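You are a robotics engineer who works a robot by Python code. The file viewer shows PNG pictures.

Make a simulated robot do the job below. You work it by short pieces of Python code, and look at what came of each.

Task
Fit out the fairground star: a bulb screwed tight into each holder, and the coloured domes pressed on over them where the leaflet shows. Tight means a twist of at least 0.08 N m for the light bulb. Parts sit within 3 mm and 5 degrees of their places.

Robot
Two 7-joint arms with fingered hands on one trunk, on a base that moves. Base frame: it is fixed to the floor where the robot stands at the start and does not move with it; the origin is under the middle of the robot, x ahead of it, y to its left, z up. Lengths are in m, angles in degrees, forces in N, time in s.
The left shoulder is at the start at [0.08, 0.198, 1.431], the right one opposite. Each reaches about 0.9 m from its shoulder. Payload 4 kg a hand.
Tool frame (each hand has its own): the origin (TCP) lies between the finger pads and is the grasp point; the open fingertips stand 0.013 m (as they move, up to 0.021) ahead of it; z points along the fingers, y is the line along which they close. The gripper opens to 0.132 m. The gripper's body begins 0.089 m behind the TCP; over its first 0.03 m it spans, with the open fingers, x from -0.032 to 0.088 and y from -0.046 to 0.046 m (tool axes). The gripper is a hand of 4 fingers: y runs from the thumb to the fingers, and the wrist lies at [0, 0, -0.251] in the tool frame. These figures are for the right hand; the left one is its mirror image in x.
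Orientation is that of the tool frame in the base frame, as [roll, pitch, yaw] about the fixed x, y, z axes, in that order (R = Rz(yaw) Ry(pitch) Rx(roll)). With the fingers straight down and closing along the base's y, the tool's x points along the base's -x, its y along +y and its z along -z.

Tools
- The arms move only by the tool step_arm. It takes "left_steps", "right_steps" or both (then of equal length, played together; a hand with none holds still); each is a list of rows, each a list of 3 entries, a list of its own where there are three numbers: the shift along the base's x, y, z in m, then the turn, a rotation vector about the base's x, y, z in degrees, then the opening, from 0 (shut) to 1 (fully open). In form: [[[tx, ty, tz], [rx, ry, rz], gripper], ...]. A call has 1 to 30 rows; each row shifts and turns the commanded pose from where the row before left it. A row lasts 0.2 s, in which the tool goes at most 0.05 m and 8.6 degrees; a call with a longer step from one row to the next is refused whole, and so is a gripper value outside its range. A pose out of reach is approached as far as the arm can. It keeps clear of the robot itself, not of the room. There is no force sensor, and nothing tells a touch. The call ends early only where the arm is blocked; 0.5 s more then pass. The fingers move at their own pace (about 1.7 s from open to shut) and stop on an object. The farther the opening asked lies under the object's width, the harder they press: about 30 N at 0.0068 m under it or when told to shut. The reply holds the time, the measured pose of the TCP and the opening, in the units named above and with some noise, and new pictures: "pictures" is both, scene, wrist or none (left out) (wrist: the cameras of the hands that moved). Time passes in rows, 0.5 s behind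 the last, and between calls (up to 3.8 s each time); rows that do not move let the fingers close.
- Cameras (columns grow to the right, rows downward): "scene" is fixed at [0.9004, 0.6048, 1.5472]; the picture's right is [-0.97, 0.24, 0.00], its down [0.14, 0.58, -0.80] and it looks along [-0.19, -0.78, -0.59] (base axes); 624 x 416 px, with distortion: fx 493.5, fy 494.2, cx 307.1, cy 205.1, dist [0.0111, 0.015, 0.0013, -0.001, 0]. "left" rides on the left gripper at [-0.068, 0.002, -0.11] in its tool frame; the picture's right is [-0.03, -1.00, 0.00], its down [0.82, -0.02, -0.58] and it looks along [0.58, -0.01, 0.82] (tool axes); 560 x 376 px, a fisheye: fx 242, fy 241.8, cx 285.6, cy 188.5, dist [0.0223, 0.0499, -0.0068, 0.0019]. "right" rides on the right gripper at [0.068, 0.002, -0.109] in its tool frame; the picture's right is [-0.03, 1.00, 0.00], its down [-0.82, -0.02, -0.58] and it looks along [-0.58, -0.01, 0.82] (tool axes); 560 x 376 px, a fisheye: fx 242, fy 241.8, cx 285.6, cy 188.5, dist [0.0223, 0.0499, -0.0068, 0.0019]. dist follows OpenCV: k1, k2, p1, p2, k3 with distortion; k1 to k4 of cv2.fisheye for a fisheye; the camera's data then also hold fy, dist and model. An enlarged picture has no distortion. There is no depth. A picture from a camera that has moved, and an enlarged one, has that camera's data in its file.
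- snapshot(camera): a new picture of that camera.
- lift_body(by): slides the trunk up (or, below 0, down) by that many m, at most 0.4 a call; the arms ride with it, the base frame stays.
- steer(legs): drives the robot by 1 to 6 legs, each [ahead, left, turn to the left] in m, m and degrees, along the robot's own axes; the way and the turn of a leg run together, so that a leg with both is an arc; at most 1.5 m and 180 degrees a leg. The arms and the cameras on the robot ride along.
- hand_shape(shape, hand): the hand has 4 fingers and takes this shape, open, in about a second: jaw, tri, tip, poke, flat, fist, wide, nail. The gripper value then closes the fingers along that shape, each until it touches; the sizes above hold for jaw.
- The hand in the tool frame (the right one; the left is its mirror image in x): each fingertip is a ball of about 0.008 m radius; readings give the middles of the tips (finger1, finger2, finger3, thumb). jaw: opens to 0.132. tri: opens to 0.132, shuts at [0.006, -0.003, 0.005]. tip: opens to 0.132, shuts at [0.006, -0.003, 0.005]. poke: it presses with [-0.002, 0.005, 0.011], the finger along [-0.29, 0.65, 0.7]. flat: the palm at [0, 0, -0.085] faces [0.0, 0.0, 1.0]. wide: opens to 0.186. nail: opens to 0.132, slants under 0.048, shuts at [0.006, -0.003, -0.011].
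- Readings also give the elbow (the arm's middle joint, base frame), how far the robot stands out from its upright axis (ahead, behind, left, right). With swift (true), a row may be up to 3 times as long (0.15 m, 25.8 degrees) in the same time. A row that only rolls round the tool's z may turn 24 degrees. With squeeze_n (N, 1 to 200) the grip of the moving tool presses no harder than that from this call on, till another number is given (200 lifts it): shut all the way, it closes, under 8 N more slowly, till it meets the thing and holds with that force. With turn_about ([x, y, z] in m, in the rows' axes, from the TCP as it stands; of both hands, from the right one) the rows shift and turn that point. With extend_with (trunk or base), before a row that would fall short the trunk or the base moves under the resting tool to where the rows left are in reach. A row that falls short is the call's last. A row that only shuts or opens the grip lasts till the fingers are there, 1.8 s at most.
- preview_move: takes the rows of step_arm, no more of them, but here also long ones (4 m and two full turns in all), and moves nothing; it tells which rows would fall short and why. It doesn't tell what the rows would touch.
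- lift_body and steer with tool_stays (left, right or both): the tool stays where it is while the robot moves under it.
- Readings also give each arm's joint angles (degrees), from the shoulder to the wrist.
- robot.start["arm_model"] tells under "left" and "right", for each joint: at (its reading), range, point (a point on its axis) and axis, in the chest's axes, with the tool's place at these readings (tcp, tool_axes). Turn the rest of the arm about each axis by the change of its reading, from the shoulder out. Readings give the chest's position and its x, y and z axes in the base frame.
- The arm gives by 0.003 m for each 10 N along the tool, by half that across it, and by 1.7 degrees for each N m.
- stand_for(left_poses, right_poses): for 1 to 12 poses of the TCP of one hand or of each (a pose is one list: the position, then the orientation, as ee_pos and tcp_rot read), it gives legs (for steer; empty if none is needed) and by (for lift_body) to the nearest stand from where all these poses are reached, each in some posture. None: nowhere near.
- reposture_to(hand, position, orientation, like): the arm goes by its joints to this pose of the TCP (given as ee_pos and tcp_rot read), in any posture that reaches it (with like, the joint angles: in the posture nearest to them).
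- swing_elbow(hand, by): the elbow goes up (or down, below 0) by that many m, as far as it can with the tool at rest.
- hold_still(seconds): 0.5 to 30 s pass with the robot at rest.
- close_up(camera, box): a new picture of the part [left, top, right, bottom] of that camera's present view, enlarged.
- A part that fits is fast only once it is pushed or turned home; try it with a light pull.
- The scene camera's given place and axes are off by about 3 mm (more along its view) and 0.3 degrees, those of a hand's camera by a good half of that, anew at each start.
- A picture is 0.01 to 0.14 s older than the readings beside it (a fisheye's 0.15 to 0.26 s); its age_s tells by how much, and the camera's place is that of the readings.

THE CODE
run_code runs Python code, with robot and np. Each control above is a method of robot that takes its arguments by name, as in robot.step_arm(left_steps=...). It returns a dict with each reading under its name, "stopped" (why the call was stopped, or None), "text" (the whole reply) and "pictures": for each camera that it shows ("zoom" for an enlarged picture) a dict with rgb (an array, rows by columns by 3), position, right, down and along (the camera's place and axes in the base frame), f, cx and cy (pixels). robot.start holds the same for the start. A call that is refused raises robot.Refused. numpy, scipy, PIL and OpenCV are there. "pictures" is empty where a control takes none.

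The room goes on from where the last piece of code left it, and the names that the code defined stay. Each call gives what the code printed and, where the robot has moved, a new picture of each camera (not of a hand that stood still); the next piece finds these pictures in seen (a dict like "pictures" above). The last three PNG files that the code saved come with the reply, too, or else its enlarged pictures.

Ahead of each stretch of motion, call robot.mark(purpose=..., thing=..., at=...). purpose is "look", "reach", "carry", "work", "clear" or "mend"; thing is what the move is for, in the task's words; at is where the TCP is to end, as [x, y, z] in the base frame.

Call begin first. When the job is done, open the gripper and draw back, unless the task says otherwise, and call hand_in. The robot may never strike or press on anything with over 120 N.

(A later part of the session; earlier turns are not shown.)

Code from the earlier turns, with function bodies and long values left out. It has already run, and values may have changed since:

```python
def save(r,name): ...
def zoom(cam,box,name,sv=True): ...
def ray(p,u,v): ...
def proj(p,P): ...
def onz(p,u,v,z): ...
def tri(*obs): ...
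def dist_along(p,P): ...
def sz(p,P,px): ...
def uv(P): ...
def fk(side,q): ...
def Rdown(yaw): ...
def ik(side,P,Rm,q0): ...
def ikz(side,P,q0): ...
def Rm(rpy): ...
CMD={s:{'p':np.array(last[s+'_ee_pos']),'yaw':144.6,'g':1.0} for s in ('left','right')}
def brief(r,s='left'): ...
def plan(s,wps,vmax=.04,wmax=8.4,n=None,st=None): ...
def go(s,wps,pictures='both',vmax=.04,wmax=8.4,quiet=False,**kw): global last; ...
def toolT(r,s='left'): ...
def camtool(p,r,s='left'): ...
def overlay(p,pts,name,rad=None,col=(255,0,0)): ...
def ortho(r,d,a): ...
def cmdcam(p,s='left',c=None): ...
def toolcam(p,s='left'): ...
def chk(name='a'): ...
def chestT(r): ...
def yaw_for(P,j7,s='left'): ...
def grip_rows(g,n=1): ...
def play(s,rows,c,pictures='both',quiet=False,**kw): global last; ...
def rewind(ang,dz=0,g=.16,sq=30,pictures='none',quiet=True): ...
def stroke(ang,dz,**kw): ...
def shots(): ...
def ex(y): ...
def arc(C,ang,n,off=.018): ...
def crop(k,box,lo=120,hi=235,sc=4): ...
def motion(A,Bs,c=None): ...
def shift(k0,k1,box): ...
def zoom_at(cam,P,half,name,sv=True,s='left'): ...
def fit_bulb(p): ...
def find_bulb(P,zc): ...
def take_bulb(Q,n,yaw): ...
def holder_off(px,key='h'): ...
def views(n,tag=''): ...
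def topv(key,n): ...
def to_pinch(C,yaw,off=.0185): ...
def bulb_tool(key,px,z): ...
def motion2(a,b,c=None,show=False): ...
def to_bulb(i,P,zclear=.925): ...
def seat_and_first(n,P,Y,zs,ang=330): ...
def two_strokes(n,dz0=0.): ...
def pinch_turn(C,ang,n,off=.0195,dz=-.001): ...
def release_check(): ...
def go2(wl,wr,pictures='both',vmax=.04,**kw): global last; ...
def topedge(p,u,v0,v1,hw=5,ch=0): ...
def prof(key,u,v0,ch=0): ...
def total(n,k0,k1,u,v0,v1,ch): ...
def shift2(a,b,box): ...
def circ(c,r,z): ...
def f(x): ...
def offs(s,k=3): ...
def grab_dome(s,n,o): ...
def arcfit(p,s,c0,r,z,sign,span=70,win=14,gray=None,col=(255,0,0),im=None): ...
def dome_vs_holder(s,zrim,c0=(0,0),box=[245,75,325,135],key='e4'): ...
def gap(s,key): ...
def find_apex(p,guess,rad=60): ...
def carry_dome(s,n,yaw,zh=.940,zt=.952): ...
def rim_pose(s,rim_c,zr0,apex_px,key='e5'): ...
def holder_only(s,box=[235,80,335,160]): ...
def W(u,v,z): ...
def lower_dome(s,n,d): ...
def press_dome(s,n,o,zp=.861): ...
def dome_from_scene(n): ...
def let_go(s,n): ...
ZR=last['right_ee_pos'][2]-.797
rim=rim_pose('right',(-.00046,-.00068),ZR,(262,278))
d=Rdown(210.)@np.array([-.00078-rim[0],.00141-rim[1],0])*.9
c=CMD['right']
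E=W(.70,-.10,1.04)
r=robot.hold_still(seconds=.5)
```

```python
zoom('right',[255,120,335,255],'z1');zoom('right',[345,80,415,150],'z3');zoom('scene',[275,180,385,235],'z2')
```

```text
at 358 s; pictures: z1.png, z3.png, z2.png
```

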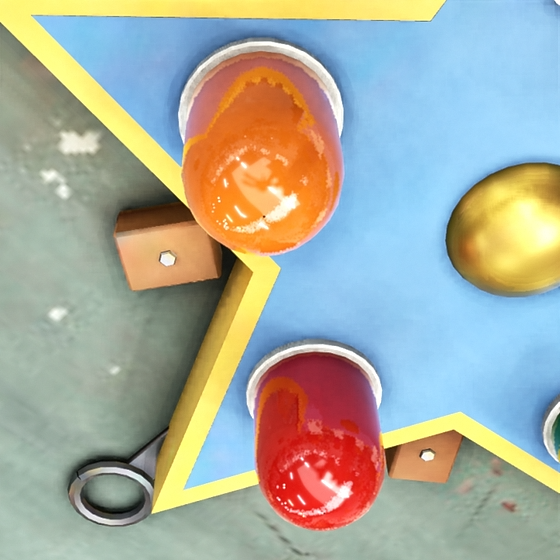

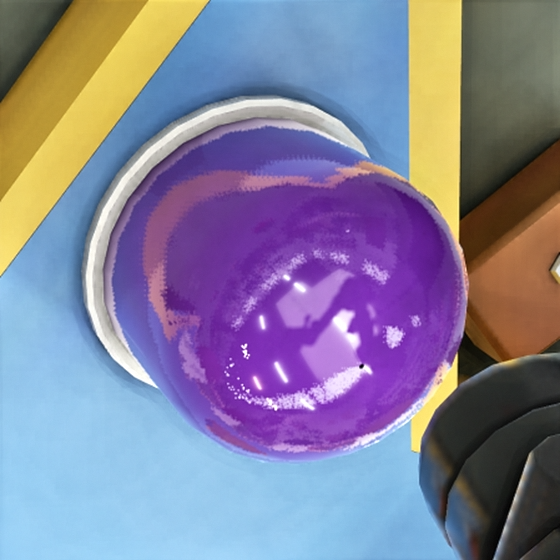

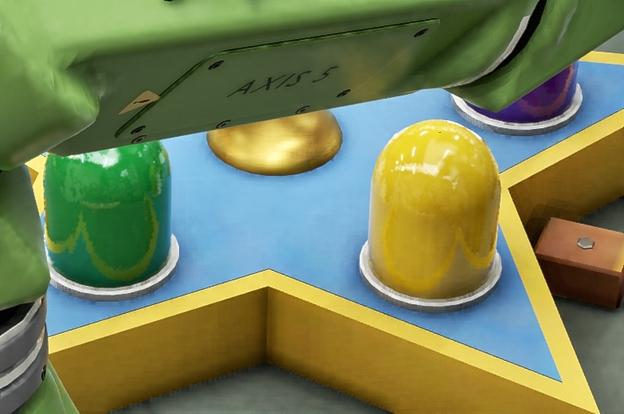

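Request:
hand_in()

```text
Handed in.
```

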